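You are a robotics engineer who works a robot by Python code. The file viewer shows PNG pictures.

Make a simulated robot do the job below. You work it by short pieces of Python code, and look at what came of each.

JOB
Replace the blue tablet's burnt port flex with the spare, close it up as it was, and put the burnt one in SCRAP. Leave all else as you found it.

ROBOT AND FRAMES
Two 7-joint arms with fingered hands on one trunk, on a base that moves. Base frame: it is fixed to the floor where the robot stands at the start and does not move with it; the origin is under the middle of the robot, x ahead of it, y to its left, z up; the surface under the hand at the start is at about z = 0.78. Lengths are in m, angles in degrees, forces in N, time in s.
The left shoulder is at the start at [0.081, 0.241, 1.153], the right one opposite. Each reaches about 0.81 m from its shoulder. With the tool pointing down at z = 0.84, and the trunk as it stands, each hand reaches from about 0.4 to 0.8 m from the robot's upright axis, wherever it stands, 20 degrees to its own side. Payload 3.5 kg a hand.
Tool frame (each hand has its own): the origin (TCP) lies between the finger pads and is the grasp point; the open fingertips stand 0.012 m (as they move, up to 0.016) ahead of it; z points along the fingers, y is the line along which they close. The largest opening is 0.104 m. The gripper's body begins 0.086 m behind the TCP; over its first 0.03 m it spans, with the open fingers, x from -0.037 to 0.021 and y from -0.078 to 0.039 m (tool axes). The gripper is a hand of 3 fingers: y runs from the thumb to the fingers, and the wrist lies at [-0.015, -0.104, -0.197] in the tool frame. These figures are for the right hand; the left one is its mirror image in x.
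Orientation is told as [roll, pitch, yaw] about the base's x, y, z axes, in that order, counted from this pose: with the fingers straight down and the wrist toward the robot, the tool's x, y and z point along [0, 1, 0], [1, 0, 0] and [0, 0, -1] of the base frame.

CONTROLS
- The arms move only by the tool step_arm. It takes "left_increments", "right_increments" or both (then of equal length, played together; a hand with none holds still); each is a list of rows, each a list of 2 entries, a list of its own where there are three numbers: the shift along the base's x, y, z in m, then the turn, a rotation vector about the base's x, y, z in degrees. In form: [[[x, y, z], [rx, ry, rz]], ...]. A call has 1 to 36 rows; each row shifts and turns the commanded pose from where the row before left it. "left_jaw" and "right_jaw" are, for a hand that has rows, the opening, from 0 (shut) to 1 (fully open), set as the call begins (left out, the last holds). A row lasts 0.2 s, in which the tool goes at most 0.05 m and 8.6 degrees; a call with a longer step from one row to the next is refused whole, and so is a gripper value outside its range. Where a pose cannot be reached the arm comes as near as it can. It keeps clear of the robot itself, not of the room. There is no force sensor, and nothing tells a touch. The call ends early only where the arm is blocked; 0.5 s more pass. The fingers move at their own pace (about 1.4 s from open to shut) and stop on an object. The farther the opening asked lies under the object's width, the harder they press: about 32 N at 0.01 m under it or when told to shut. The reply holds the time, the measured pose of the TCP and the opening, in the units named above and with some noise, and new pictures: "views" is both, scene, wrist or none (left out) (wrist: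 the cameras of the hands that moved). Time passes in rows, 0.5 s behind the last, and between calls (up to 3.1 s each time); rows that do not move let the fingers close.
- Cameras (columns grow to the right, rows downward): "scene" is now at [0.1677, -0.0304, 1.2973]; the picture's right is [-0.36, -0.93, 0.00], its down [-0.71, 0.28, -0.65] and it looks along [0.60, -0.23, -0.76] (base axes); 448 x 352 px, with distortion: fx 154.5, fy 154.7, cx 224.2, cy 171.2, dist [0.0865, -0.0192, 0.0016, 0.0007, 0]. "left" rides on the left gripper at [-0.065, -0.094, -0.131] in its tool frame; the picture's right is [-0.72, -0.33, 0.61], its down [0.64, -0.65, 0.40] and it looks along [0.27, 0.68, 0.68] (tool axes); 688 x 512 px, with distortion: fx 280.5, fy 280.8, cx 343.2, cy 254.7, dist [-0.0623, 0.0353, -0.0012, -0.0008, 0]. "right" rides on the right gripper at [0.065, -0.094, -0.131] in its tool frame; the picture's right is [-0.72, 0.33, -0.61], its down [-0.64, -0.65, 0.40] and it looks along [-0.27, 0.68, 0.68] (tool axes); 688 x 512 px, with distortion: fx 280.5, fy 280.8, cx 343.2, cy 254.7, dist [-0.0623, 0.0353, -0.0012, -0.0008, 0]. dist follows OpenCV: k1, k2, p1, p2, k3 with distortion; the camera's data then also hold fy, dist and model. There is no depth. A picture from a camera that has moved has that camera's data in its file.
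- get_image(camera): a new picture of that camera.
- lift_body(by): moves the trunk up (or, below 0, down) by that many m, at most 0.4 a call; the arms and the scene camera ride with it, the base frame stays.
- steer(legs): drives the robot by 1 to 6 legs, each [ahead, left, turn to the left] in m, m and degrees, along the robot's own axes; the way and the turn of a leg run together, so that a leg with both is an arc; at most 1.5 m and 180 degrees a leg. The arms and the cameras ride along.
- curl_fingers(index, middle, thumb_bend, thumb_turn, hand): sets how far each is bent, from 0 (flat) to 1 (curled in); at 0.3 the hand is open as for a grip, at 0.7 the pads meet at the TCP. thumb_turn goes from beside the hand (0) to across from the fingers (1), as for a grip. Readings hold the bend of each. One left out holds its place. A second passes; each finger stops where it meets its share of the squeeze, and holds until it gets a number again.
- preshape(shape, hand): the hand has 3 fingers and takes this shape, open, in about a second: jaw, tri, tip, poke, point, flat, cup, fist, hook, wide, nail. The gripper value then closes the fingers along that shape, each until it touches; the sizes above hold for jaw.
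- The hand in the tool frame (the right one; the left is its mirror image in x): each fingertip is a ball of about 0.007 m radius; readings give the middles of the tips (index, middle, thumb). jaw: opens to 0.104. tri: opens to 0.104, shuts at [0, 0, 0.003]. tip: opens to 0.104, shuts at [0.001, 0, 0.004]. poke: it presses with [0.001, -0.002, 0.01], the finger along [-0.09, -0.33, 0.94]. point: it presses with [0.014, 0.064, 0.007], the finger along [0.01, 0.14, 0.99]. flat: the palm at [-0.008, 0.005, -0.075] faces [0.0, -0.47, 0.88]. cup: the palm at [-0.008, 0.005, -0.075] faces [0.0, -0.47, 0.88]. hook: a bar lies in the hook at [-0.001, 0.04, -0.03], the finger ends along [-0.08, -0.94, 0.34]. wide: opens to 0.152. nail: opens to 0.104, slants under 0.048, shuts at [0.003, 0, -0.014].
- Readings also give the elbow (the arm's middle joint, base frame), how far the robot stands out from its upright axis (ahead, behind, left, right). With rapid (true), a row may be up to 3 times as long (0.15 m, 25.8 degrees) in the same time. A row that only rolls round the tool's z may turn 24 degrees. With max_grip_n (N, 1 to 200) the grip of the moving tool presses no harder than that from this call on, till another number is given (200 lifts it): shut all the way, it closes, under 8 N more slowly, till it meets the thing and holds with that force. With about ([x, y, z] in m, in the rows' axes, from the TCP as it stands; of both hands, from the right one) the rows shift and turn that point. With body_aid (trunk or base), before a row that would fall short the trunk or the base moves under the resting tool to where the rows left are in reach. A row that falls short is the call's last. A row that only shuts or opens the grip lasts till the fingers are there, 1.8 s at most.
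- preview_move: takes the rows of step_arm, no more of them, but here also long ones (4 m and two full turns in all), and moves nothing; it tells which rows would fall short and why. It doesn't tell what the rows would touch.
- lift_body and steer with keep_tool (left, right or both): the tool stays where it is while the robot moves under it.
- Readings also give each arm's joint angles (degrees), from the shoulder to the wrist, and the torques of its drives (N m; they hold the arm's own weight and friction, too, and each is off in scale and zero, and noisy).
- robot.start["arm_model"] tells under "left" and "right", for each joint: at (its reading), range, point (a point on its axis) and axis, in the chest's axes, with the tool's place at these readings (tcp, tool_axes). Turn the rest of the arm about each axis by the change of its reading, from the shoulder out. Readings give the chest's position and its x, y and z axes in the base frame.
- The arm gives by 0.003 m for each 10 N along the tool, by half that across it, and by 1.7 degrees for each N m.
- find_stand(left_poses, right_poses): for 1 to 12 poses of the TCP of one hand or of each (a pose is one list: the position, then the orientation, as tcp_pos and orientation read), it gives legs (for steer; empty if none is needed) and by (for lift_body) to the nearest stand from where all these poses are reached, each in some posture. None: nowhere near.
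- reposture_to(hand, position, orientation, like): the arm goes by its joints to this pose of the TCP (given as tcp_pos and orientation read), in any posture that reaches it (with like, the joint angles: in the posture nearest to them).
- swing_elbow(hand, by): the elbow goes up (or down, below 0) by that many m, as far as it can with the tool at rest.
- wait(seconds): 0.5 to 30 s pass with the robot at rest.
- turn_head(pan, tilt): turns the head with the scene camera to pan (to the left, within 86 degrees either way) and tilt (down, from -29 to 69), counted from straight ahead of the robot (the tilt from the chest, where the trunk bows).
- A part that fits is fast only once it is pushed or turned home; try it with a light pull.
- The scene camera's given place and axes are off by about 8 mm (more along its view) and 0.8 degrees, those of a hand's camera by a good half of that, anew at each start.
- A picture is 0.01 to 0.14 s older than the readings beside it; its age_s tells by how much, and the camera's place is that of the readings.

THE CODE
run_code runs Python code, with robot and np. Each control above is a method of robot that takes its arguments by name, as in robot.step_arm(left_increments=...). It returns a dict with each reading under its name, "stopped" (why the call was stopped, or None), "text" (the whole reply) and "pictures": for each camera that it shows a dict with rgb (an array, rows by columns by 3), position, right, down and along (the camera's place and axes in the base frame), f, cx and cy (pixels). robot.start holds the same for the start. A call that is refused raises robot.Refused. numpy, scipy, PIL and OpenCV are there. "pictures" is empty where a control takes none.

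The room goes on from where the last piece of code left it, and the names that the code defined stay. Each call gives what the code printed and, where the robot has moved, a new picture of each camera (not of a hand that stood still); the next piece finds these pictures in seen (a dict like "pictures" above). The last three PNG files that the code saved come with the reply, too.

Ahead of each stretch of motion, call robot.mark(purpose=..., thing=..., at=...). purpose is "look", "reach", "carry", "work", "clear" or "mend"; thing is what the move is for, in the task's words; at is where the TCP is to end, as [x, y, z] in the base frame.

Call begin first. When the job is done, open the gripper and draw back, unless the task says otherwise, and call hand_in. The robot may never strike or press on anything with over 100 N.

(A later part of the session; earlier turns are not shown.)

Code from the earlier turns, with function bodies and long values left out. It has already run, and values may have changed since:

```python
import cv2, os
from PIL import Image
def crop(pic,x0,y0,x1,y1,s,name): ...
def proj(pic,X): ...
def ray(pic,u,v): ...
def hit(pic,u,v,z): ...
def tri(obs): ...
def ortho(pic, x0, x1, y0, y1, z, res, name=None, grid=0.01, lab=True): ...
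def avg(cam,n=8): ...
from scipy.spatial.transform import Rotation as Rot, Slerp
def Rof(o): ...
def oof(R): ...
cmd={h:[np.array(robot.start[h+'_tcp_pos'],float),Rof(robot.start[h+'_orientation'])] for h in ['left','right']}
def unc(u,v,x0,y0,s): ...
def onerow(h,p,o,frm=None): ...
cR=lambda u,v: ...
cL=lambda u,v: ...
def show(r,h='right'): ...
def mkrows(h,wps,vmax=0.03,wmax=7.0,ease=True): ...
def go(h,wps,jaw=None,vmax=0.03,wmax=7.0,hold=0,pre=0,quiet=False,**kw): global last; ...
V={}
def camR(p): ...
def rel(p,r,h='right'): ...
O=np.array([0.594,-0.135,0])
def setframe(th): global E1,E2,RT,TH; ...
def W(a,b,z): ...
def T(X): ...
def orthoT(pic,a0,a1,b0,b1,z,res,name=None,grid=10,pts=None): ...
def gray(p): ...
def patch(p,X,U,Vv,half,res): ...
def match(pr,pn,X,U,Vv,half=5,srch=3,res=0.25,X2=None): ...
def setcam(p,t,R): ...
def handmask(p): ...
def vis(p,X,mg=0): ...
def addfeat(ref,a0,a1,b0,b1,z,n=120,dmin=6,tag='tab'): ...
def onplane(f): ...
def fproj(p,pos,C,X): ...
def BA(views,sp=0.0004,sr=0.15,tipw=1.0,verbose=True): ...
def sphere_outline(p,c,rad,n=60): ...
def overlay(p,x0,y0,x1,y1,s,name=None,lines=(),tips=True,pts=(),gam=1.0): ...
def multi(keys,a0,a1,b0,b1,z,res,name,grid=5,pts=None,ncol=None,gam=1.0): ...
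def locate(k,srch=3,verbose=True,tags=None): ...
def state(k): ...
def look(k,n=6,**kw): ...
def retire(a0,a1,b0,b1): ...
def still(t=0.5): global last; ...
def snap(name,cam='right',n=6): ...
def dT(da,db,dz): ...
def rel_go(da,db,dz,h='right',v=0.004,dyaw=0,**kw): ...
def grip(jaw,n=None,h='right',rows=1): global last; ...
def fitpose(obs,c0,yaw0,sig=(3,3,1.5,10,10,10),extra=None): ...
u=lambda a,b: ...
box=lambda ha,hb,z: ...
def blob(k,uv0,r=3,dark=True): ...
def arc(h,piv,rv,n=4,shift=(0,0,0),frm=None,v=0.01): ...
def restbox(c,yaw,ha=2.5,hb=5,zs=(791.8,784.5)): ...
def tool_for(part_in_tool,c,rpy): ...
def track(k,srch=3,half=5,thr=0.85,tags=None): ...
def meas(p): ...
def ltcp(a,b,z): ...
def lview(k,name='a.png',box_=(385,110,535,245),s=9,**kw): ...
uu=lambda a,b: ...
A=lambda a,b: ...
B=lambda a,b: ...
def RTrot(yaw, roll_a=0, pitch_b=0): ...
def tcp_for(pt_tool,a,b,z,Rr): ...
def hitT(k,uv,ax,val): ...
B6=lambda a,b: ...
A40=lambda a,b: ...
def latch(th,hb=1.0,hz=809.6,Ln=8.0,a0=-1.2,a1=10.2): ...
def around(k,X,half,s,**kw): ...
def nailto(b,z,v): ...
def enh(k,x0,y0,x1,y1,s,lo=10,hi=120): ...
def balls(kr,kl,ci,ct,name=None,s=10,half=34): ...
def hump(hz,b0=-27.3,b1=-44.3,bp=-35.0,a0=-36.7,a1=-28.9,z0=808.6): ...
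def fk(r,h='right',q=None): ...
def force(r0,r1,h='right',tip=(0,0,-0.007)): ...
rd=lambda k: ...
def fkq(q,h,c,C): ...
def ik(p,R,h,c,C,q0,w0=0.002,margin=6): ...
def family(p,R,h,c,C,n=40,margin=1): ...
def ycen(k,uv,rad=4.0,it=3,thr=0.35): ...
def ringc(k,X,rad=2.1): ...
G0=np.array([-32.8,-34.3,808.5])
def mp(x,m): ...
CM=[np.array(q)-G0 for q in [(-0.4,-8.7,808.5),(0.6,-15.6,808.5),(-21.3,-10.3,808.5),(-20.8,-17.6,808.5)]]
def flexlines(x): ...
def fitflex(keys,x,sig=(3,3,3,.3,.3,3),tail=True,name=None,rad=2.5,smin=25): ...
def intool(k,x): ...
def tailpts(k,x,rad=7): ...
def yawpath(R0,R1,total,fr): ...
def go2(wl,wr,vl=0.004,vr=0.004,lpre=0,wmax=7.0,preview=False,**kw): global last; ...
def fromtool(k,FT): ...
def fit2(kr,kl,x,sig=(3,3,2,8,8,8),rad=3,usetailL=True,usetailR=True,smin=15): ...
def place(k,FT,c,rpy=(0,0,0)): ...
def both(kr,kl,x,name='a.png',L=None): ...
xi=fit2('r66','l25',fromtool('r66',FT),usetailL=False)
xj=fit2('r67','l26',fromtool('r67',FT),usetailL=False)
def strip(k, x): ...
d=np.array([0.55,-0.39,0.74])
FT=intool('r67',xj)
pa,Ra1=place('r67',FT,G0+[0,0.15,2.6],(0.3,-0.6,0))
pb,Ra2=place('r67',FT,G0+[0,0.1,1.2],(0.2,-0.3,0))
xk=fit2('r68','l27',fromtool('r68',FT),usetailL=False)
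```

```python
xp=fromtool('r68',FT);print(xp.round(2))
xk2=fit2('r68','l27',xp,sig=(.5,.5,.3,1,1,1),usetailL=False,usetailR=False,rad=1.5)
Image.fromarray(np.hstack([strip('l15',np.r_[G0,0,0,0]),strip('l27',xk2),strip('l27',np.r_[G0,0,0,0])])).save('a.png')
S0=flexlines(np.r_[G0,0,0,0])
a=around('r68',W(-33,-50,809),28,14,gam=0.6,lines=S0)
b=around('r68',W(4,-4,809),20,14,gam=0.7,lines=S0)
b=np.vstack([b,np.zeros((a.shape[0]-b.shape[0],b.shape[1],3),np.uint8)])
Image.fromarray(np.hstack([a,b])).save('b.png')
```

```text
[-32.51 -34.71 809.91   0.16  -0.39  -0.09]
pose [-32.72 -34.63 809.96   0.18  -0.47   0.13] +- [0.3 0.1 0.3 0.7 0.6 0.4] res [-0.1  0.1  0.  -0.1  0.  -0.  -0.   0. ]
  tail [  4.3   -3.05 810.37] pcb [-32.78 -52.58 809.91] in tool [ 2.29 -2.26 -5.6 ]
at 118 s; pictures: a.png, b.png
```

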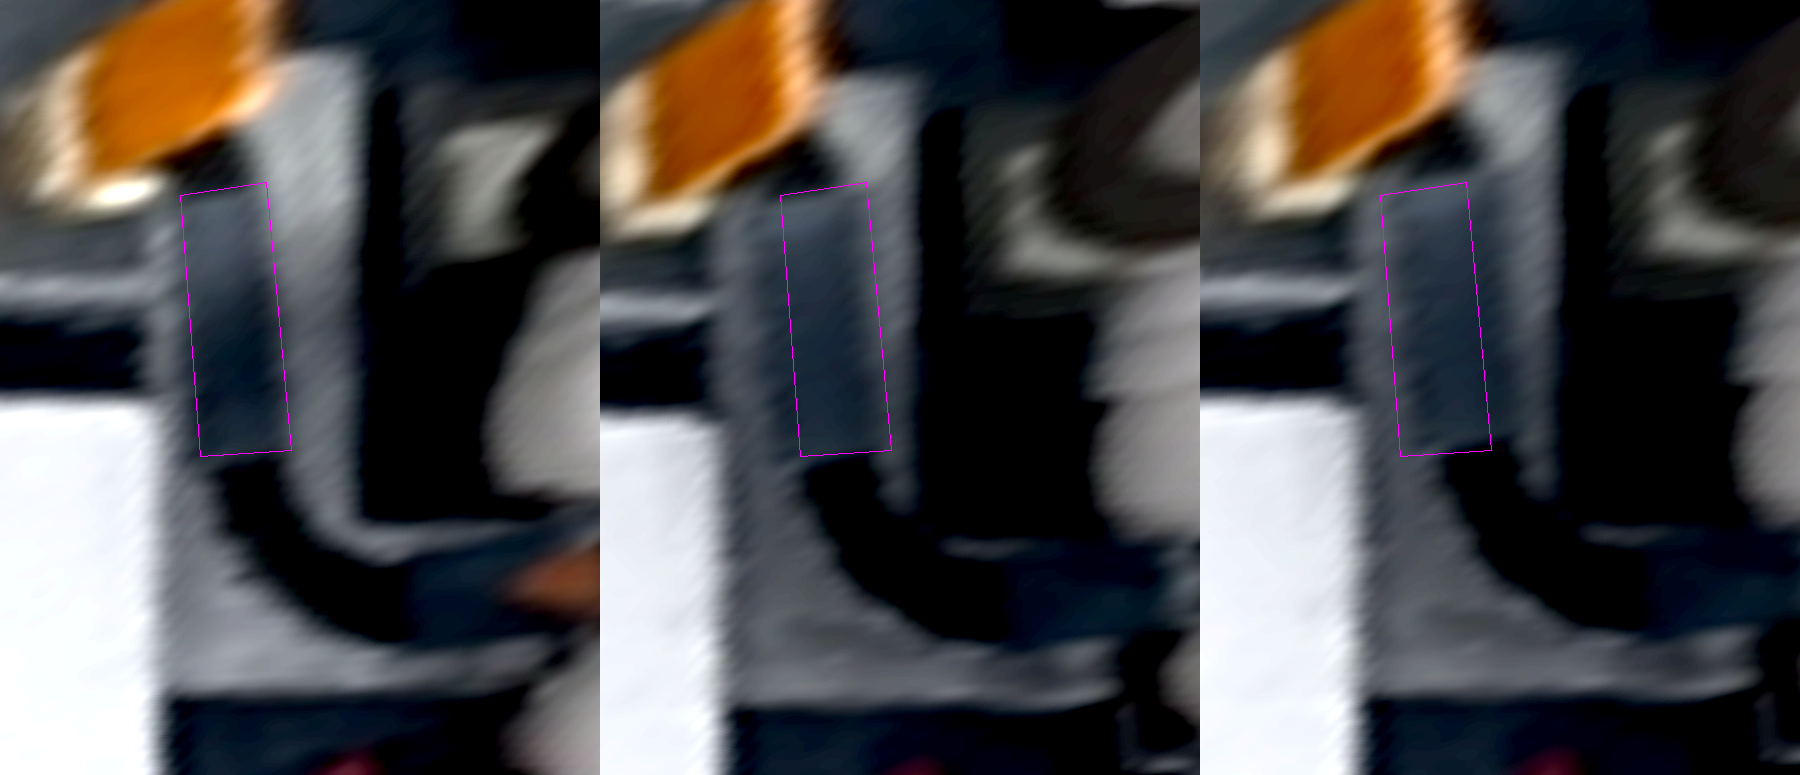

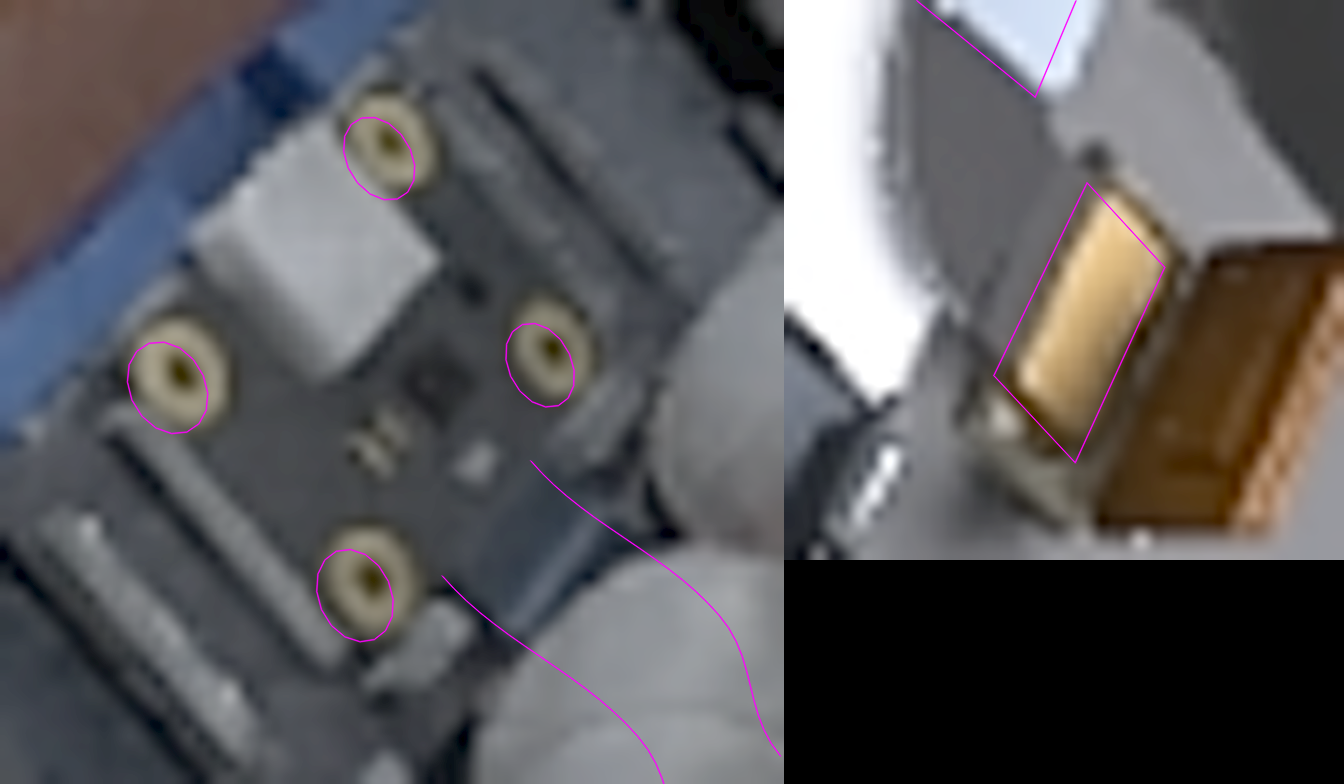

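```python
robot.mark(purpose="work", thing="spare port flex", at=list(cmd['right'][0]+dT(0,0.3,-2.2)))
rel_go(0,0.3,-2.2,v=0.0011)
look('r69',srch=5);snap('l28','left',n=12);locate('l28',srch=4,verbose=False)
xl=fit2('r69','l28',np.r_[G0,0,0,0],sig=(.5,.5,.5,1,1,1),usetailL=False,usetailR=False,rad=1.5)
print(force(rd('r67'),rd('r69')))
Image.fromarray(np.hstack([strip('l15',np.r_[G0,0,0,0]),strip('l28',np.r_[G0,0,0,0])])).save('a.png')
def seatview(k,name='b.png'):
    a=around(k,W(-33,-50,809),28,14,gam=0.6,lines=S0)
    b=around(k,W(4,-4,809),28,14,gam=0.7,lines=S0)
    Image.fromarray(np.hstack([a,b])).save(name)
seatview('r69')
```

```text
t 119.2 stop None | pos [0.5482, -0.1536, 0.8028] ori [-2.3, -5.1, 171.2] w 0.0022 tips [[0.0046, 0.0074, -0.0123], [-0.0084, -0.0015, -0.0593], [0.0042, -0.01, -0.0156]] bend [0.75, 1.0, 0.5, 1.0]
   q [76.3, 22.4, -79.9, 65.0, 104.4, -106.5, -127.1] tq [12.33, 0.63, 3.72, 0.8, 0.16, -0.34, -0.02] chest [0.1627, -0.0002, 1.1551]
   cmd [ 0.5485 -0.1531  0.8023] [ -2.17  -5.24 171.09] rows 3
r69 n 68 med 0.14 vis-meas [ 0.79  0.55  0.65 -0.08 -0.06 -0.01]
  tcpT [-35.89 -32.59 803.45] ori [ -2.23  -5.03 171.19] cmdT [-36.61 -32.58 802.35] index [-41.1 -38.8 816.2] thumb [-23.9 -35.1 817.9] mid [-32.5 -37.  817.1]
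pose [-33.03 -34.49 808.58  -0.02   0.03   0.29] +- [0.4 0.1 0.4 0.8 0.6 0.5] res [-0.   0.2  0.  -0.2  0.1 -0.  -0.1  0. ]
  tail [  3.91  -2.8  808.55] pcb [-33.04 -52.44 808.58] in tool [ 2.2  -1.97 -5.41]
(array([-0.4,  0.3,  2.7]), array([ 0.28, -0.36, -0.16, -0.01, -0.02, -0.03, -0.02]))
at 119 s; pictures: scene, a.png, b.png
```

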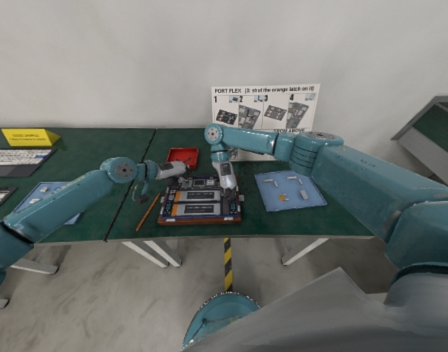

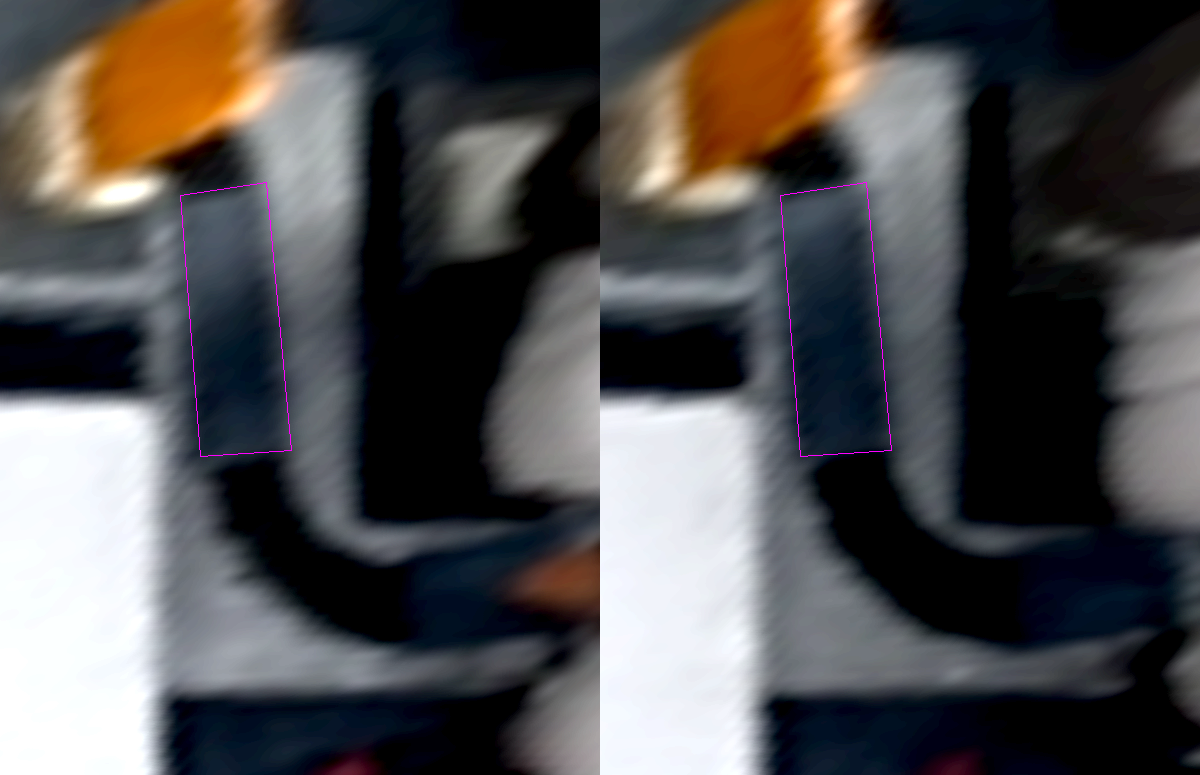

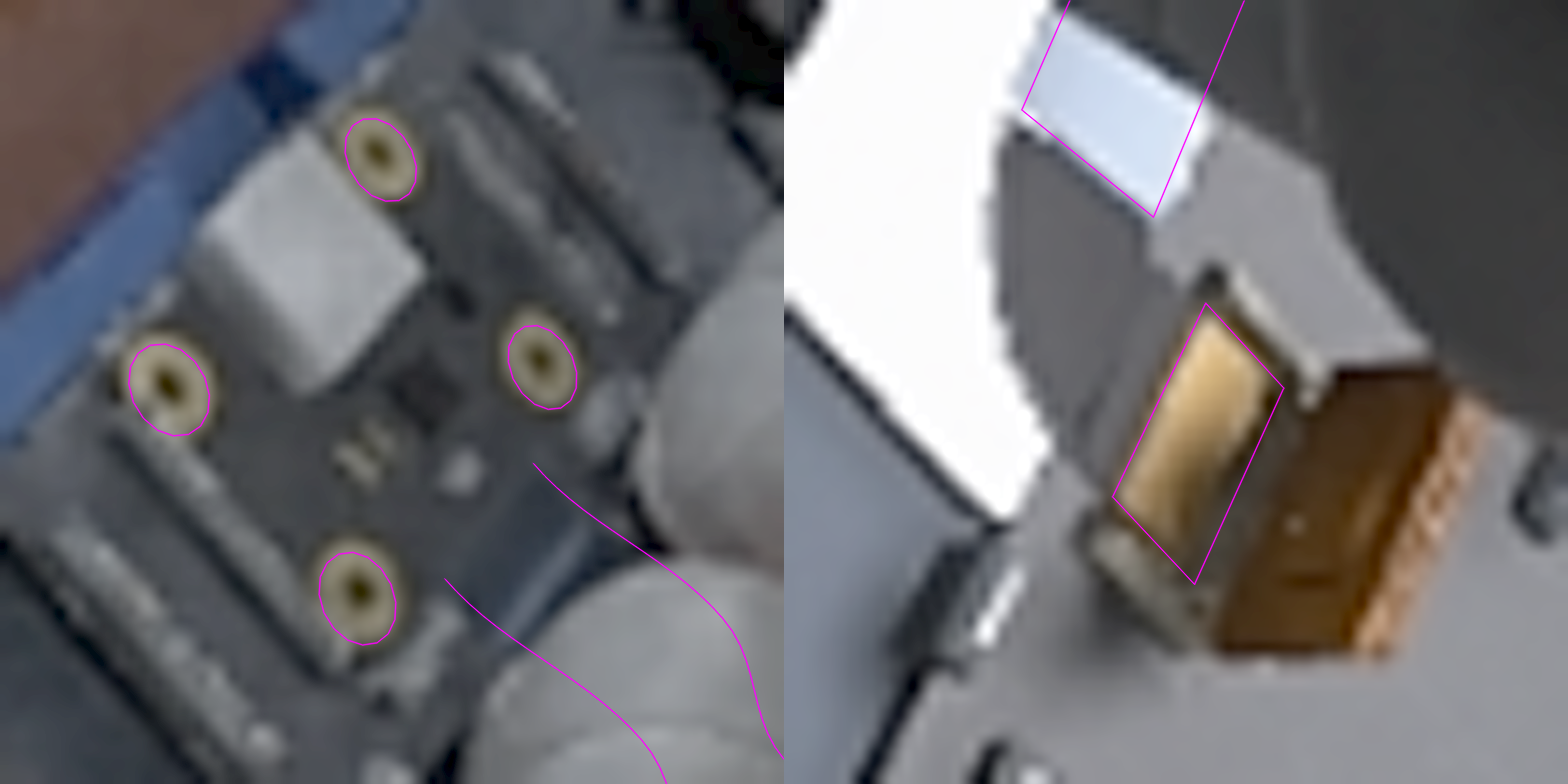

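```python
robot.mark(purpose="work", thing="spare port flex", at=list(cmd['right'][0]+dT(0,0,-2.6)))
rel_go(0.1,0.1,-2.6,v=0.0013)
look('r70',srch=5)
xm=fit2('r70','l28',np.r_[G0,0,0,0],sig=(.5,.5,.5,1,1,1),usetailL=False,usetailR=False,rad=1.5)
print(force(rd('r67'),rd('r70')))
seatview('r70')
```

```text
t 120.0 stop None | pos [0.55, -0.1531, 0.8041] ori [-2.3, -5.1, 171.2] w 0.0029 tips [[0.0042, 0.0076, -0.0126], [-0.0084, -0.0015, -0.0593], [0.0035, -0.0096, -0.0153]] bend [0.75, 1.0, 0.5, 1.0]
   q [76.3, 22.3, -79.9, 64.8, 104.3, -106.5, -127.2] tq [11.15, 0.99, 3.16, 0.98, -0.11, 0.0, 0.0] chest [0.1625, -0.0001, 1.1551]
   cmd [ 0.5486 -0.153   0.7997] [ -2.17  -5.24 171.09] rows 3
r70 n 66 med 0.14 vis-meas [-0.5  -0.4  -1.25 -0.07 -0.1  -0.01]
  tcpT [-35.66 -32.45 802.85] ori [ -2.24  -4.99 171.18] cmdT [-36.51 -32.48 799.75] index [-41.1 -38.3 815.9] thumb [-24.2 -34.4 817.1] mid [-32.7 -36.3 816.5]
pose [-33.   -34.52 808.62  -0.13  -0.43   0.56] +- [0.4 0.1 0.4 0.7 0.6 0.4] res [-0.1 -0.  -0.  -0.   0.  -0.   0.1  0.1]
  tail [  3.79  -2.66 808.83] pcb [-32.93 -52.47 808.66] in tool [ 2.31 -1.69 -6.03]
(array([-0.5,  0. ,  5.8]), array([ 0.2 , -0.02, -0.11,  0.39, -0.02,  0.02,  0.03]))
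at 120 s; pictures: scene, b.png
```

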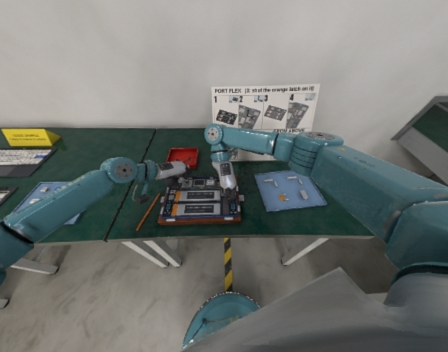

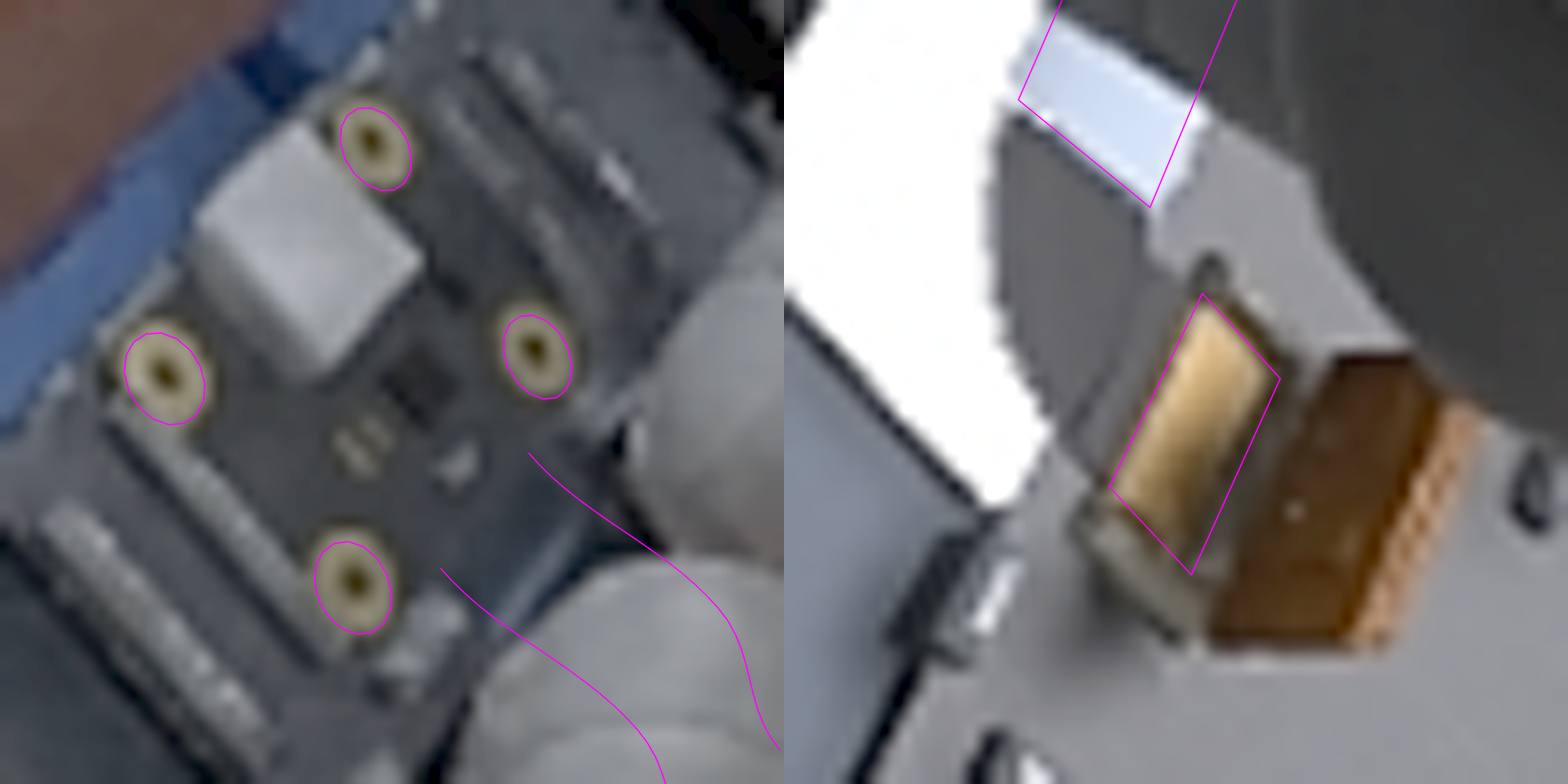

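```python
robot.mark(purpose="work", thing="spare port flex", at=list(cmd['right'][0]+dT(0,0,4.4)))
rel_go(0,0,4.4,v=0.0015)
look('r71',srch=5);snap('l29','left',n=12);locate('l29',srch=4,verbose=False)
xn=fit2('r71','l29',np.r_[G0,0,0,0],sig=(.3,.3,1,1,1,1),usetailL=False,usetailR=False,rad=1.5)
print(force(rd('r67'),rd('r71')))
seatview('r71')
Image.fromarray(np.hstack([strip('l28',np.r_[G0,0,0,0]),strip('l29',np.r_[G0,0,0,0])])).save('a.png')
```

```text
t 120.9 stop None | pos [0.5491, -0.1525, 0.8033] ori [-2.3, -5.1, 171.2] w 0.0028 tips [[0.0053, 0.0088, -0.013], [-0.0084, -0.0015, -0.0593], [0.0038, -0.0099, -0.0152]] bend [0.75, 1.0, 0.5, 1.0]
   q [76.3, 22.4, -79.8, 65.2, 104.3, -106.6, -126.9] tq [13.21, 0.72, 4.04, 0.99, 0.24, -0.61, 0.12] chest [0.1629, -0.0001, 1.155]
   cmd [ 0.5486 -0.153   0.8041] [ -2.17  -5.24 171.09] rows 3
r71 n 70 med 0.13 vis-meas [ 0.19 -0.75  0.09 -0.05 -0.01  0.01]
  tcpT [-36.01 -32.55 803.39] ori [ -2.25  -5.08 171.21] cmdT [-36.51 -32.48 804.15] index [-42.4 -39.7 816.9] thumb [-24.2 -34.7 817.5] mid [-33.3 -37.2 817.2]
pose [-32.89 -34.5  808.73  -0.05  -0.19   0.61] +- [0.3 0.1 0.4 0.8 0.6 0.5] res [ 0.   0.1 -0.1 -0.2  0.  -0.   0.1  0.1]
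  tail [  3.87  -2.61 808.83] pcb [-32.8  -52.45 808.75] in tool [ 2.29 -2.2  -5.65]
(array([-0.6,  1.1,  0.4]), array([ 0.35, -0.57, -0.18,  0.14, -0.03,  0.02,  0.07]))
at 121 s; pictures: scene, b.png, a.png
```

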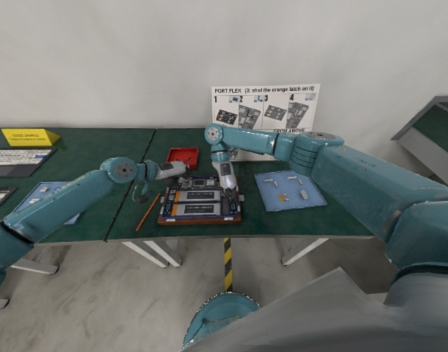

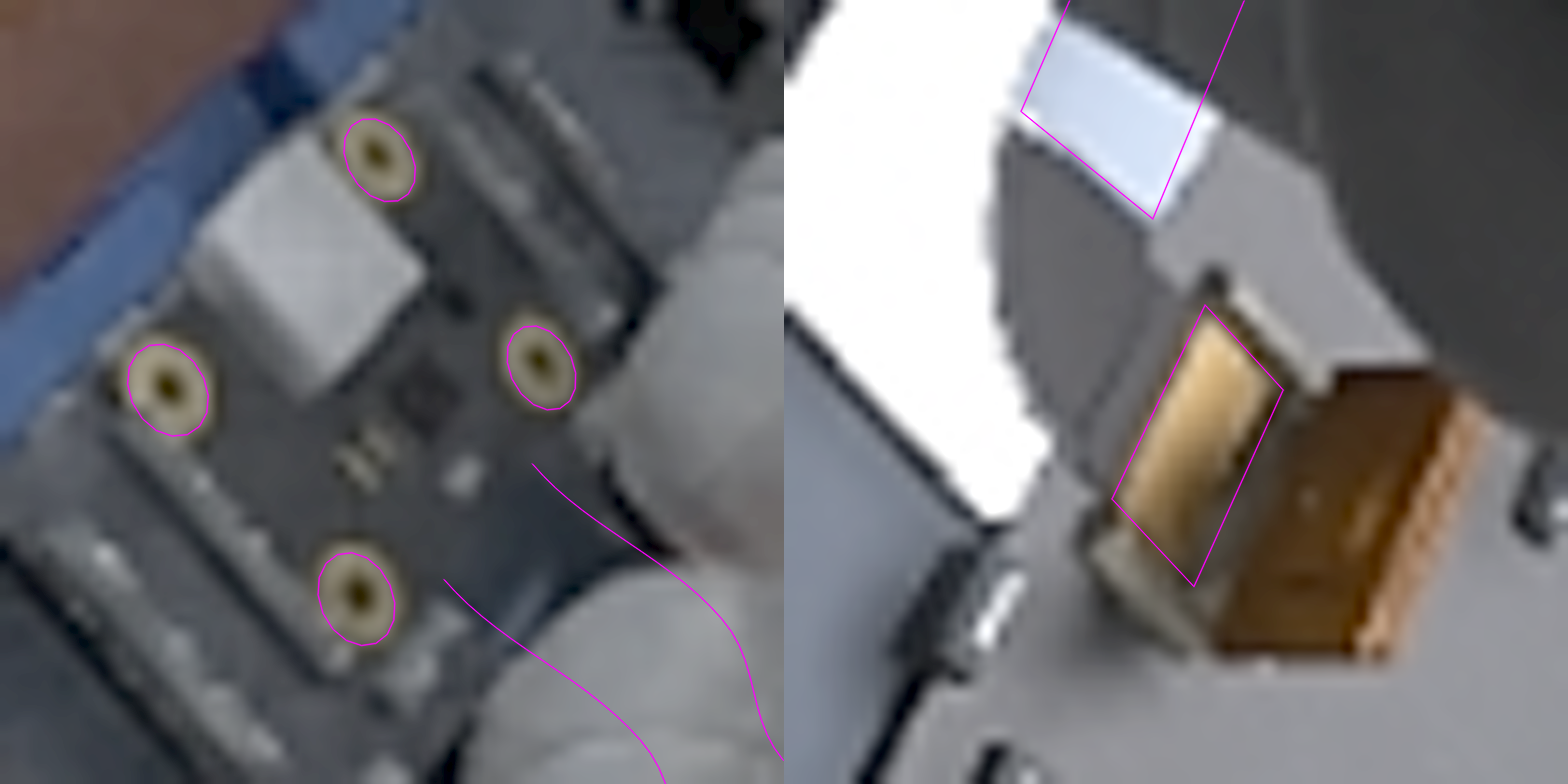

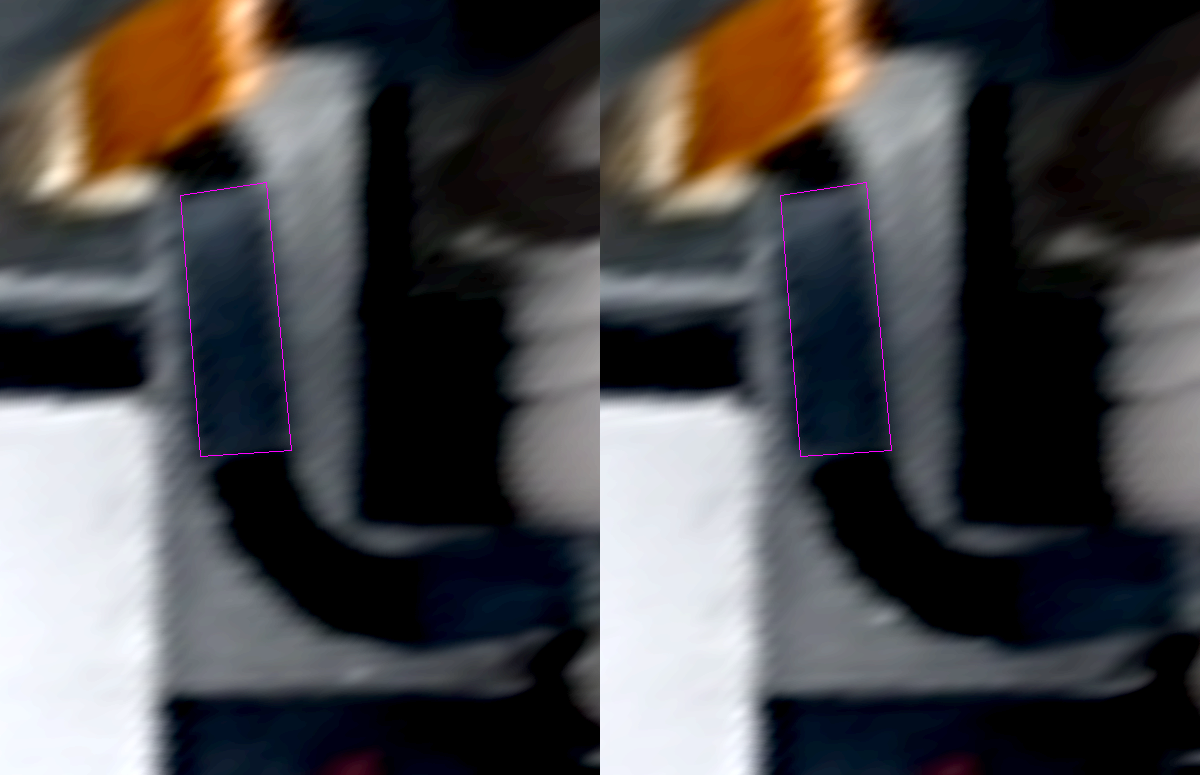

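```python
rel_go(0,0,1.1,v=0.0011)
look('r72',srch=5);snap('l30','left',n=12);locate('l30',srch=4,verbose=False)
xo=fit2('r72','l30',np.r_[G0,0,0,0],sig=(.3,.3,1,1,1,1),usetailL=False,usetailR=False,rad=1.5)
print(force(rd('r67'),rd('r72')))
seatview('r72')
Image.fromarray(np.hstack([strip('l28',np.r_[G0,0,0,0]),strip('l30',np.r_[G0,0,0,0])])).save('a.png')
```

```text
t 121.4 stop None | pos [0.5486, -0.1536, 0.8048] ori [-2.3, -5.1, 171.2] w 0.0025 tips [[0.0053, 0.0088, -0.013], [-0.0084, -0.0015, -0.0593], [0.0034, -0.0105, -0.0159]] bend [0.75, 1.0, 0.5, 1.0]
   q [76.3, 22.5, -79.7, 65.3, 104.4, -106.7, -126.8] tq [13.93, 1.75, 4.56, 1.45, 0.43, -0.55, 0.12] chest [0.1628, -0.0002, 1.155]
   cmd [ 0.5486 -0.153   0.8052] [ -2.17  -5.24 171.09] rows 1
r72 n 67 med 0.12 vis-meas [ 0.15  0.52 -0.39 -0.04  0.02  0.06]
  tcpT [-36.15 -32.48 804.41] ori [ -2.26  -5.11 171.26] cmdT [-36.51 -32.48 805.25] index [-42.5 -39.7 817.9] thumb [-23.7 -34.1 819.2] mid [-33.1 -36.9 818.5]
pose [-32.91 -34.36 809.58   0.36  -0.45   0.79] +- [0.3 0.1 0.4 0.8 0.7 0.5] res [-0.2  0.   0.1 -0.   0.1  0.1  0.  -0.1]
  tail [  3.74  -2.35 810.07] pcb [-32.76 -52.31 809.47] in tool [ 2.26 -2.34 -5.49]
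(array([-1. ,  0.6, -1.4]), array([ 0.23,  0.62, -0.18,  0.49,  0.03,  0.08,  0.07]))
at 121 s; pictures: scene, b.png, a.png
```

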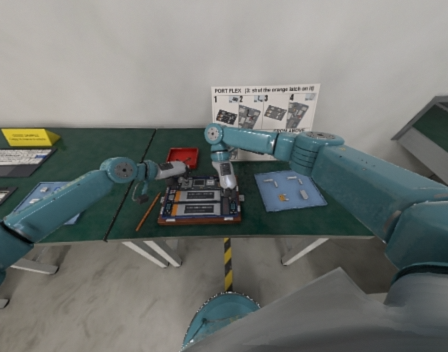

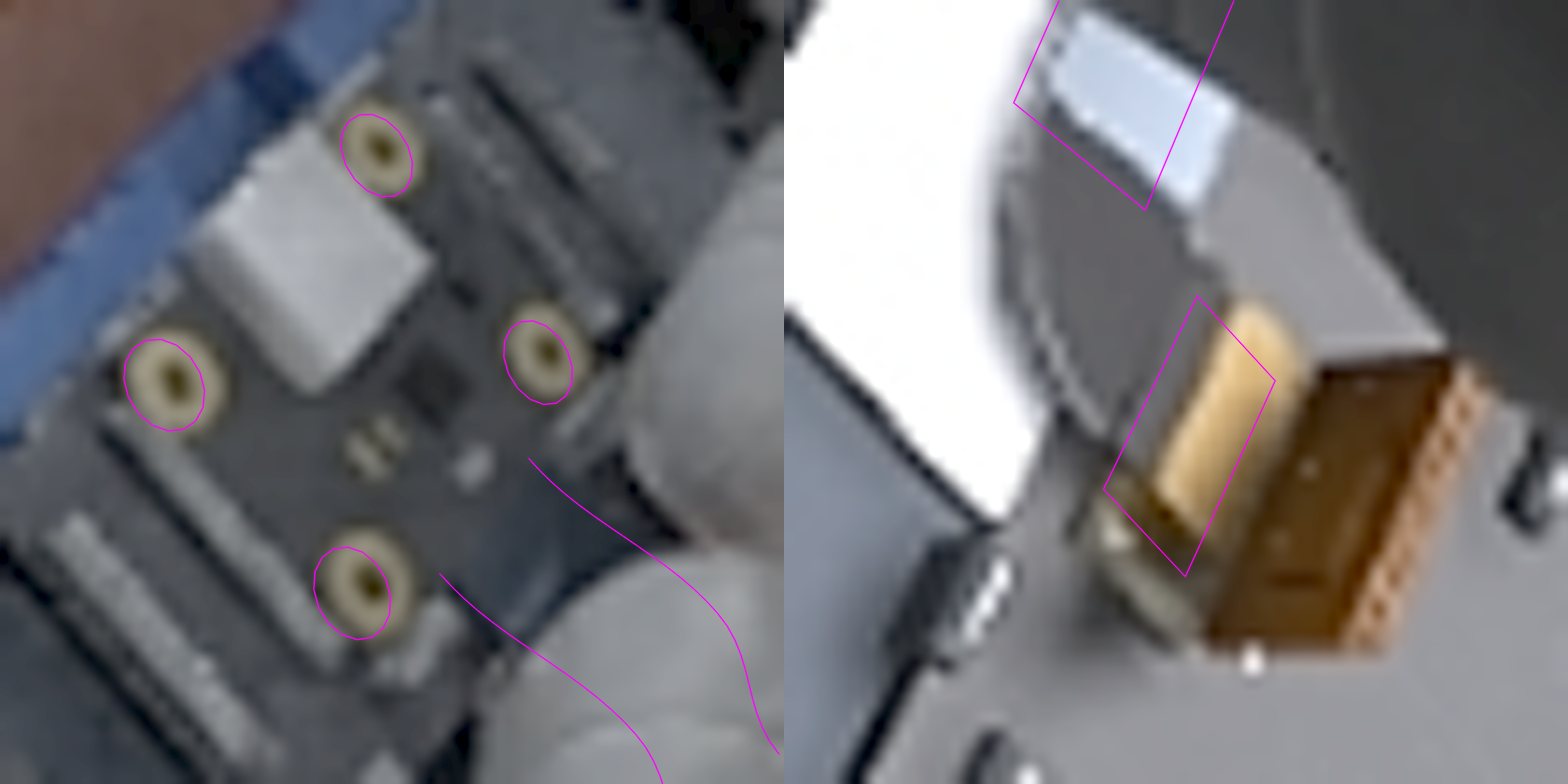

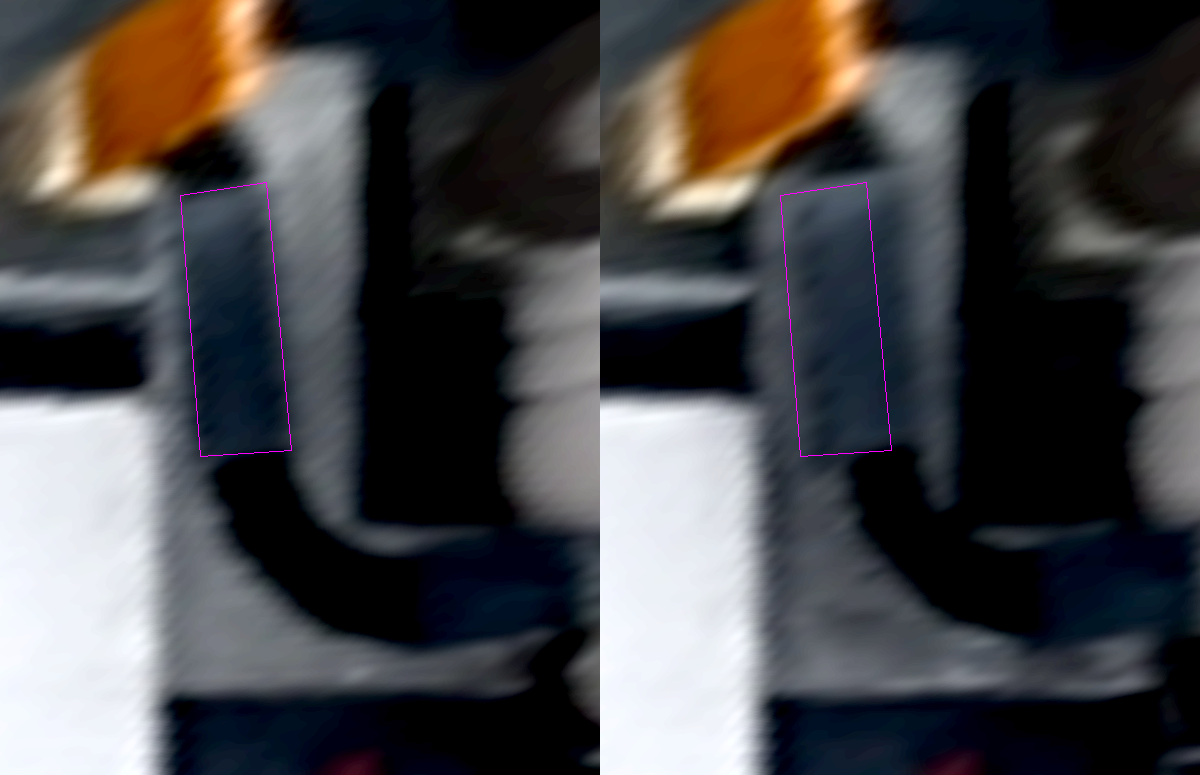

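```python
xo2=xo.copy();xo2[4]=-1.0
FT=intool('r72',xo2)
robot.mark(purpose="mend", thing="spare port flex", at=list(cmd['right'][0]+dT(0,0,5.5)))
pa,Ra1=place('r72',FT,G0+[0.05,0.1,6.5],(0,0,0))
go('right',[(pa,Ra1,0.002)])
look('r73',srch=5);snap('l31','left',n=12);locate('l31',srch=4,verbose=False)
xq=fit2('r73','l31',fromtool('r73',FT),sig=(1,1,.6,2,2,2),usetailL=False)
both('r73','l31',xq)
Image.fromarray(np.hstack([strip('l28',np.r_[G0,0,0,0]),strip('l31',xq)])).save('b.png')
```

```text
t 122.3 stop None | pos [0.5505, -0.1536, 0.8106] ori [-2.1, -6.5, 170.6] w 0.0022 tips [[0.0053, 0.0088, -0.013], [-0.0084, -0.0015, -0.0593], [0.0034, -0.0105, -0.0159]] bend [0.75, 1.0, 0.5, 1.0]
   q [76.6, 21.9, -79.3, 63.7, 105.4, -108.1, -126.7] tq [14.02, 0.65, 4.17, 1.04, 0.47, -0.53, 0.04] chest [0.1629, -0.0001, 1.155]
   cmd [ 0.5487 -0.1529  0.8107] [ -2.    -6.29 170.28] rows 3
r73 n 68 med 0.1 vis-meas [-1.13 -0.38 -0.56 -0.02 -0.04  0.04]
  tcpT [-35.64 -32.73 810.04] ori [ -2.09  -6.46 170.64] cmdT [-36.41 -32.3  810.71] index [-41.8 -39.8 823.8] thumb [-22.9 -34.4 824.5] mid [-32.3 -37.1 824.1]
pose [-32.43 -34.54 814.85  -0.84   2.06   1.24] +- [0.2 0.1 0.3 0.8 0.7 0.5] res [-0.2  0.   0.  -0.1 -0.  -0.   0.1  0.   0.1  0. ]
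  tail [  3.94  -2.25 813.05] pcb [-32.13 -52.48 815.11] in tool [ 2.18 -2.27 -5.17]
at 122 s; pictures: scene, right, a.png, b.png
```

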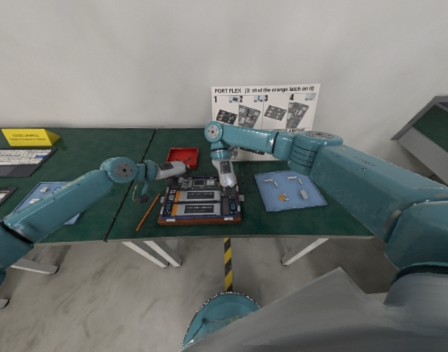

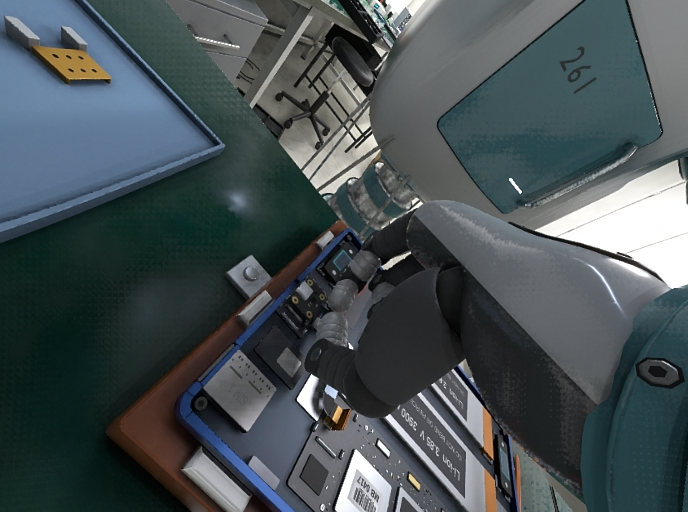

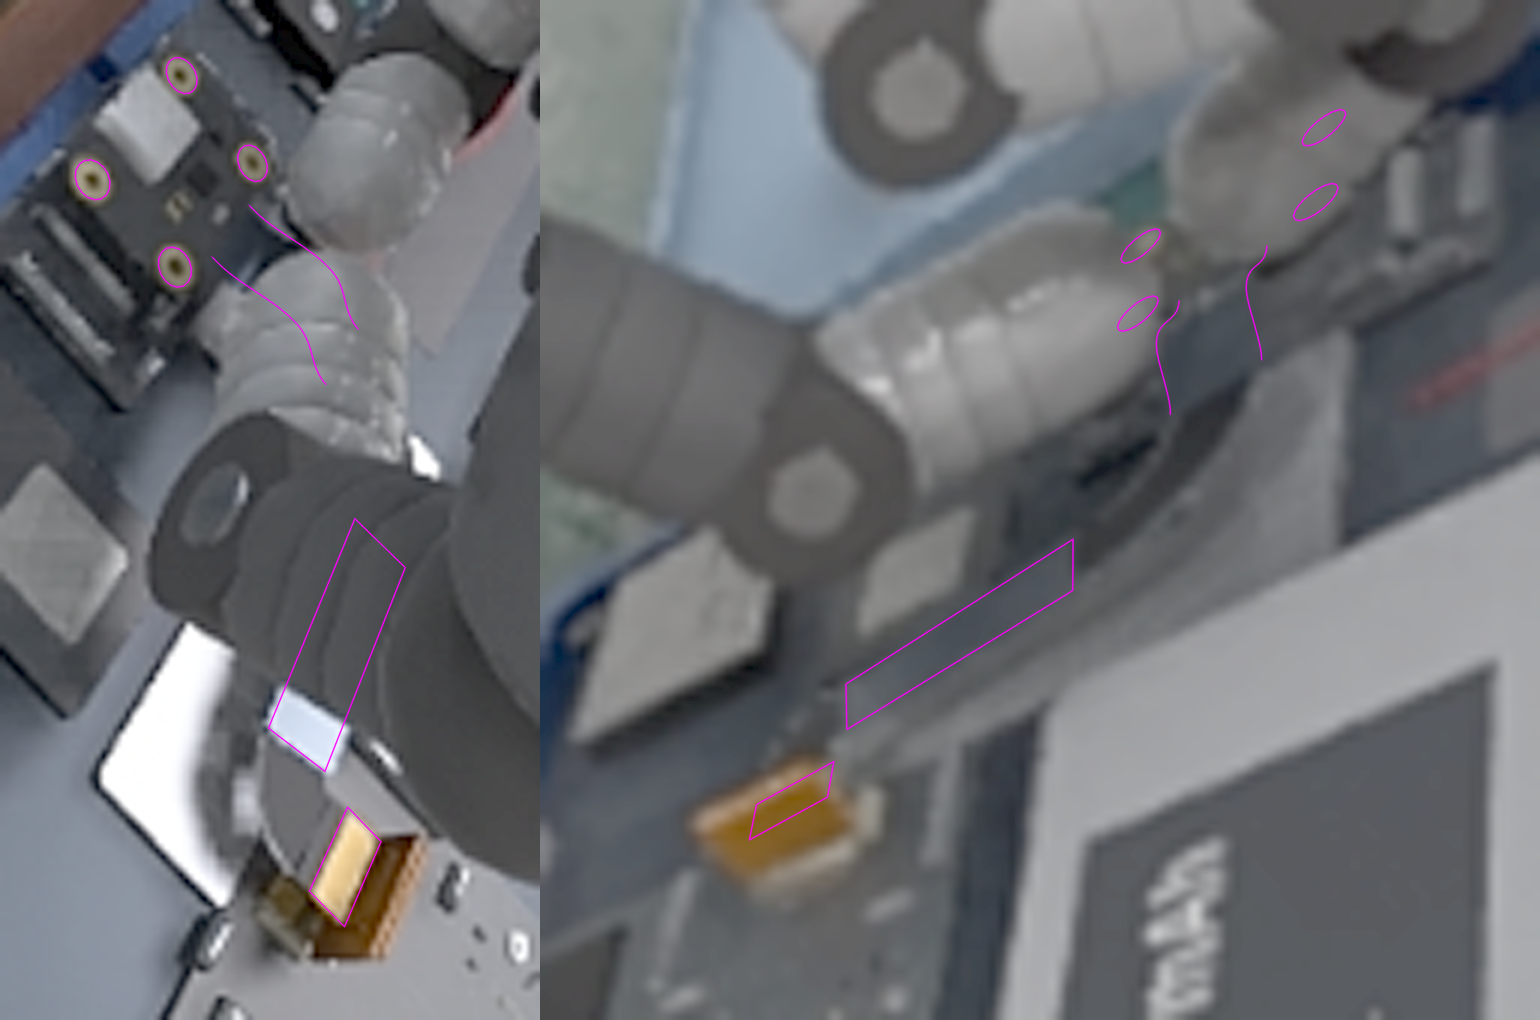

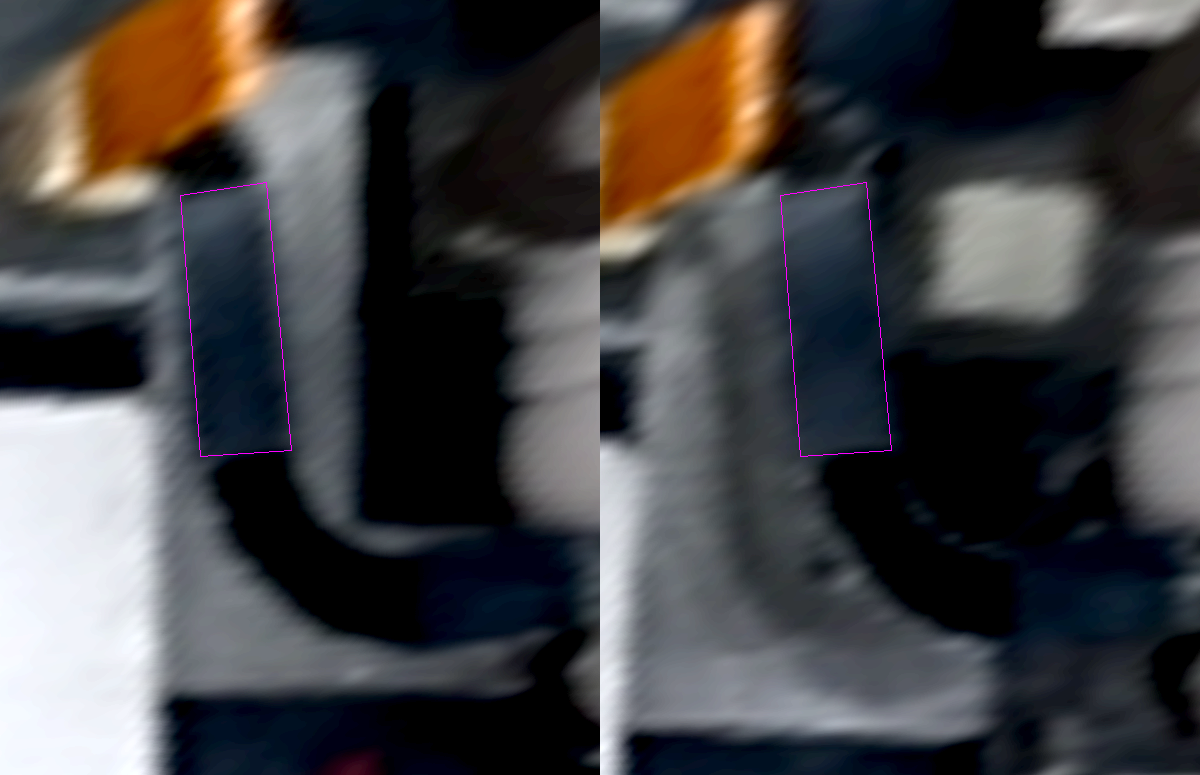

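```python
FT=intool('r73',xq)
robot.mark(purpose="carry", thing="spare port flex", at=list(cmd['right'][0]+dT(0,0,-7)))
pa,Ra1=place('r73',FT,G0+[0,0.3,5.3],(-0.2,0.3,0.1));pb,_=place('r73',FT,G0+[0,0.2,0.9],(-0.2,0.3,0.1))
go('right',[(pa,Ra1,0.0015),(pb,Ra1,0.0015)],wmax=3)
look('r74',srch=5);snap('l32','left',n=12);locate('l32',srch=4,verbose=False)
xr=fit2('r74','l32',fromtool('r74',FT),sig=(.5,.5,.3,1,1,1),usetailL=False,usetailR=False,rad=1.5)
seatview('r74')
Image.fromarray(np.hstack([strip('l28',np.r_[G0,0,0,0]),strip('l32',xr)])).save('a.png')
```

```text
t 123.3 stop None | pos [0.5488, -0.153, 0.8053] ori [-2.5, -4.6, 169.1] w 0.0022 tips [[0.0053, 0.0088, -0.013], [-0.0084, -0.0015, -0.0593], [0.0034, -0.0105, -0.0159]] bend [0.75, 1.0, 0.5, 1.0]
   q [75.9, 23.4, -78.9, 66.5, 104.4, -105.5, -125.0] tq [13.09, 0.71, 4.35, 1.15, 0.36, -0.35, 0.04] chest [0.1628, -0.0002, 1.155]
   cmd [ 0.5488 -0.1523  0.8052] [ -2.35  -4.45 169.16] rows 4
r74 n 63 med 0.12 vis-meas [ 0.6   0.25 -0.33 -0.08 -0.15  0.04]
  tcpT [-35.72 -32.13 804.97] ori [ -2.45  -4.44 169.14] cmdT [-36.6  -31.75 805.19] index [-42.5 -39.1 818.4] thumb [-23.5 -34.3 819.9] mid [-33.  -36.7 819.1]
pose [-32.82 -34.03 809.87   0.02  -0.67  -0.01] +- [0.3 0.1 0.3 0.7 0.7 0.4] res [-0.2  0.1  0.  -0.   0.1 -0.1  0.   0. ]
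  tail [  4.28  -2.54 810.31] pcb [-32.93 -51.98 809.87] in tool [ 2.12 -2.17 -5.18]
at 123 s; pictures: scene, right, b.png, a.png
```

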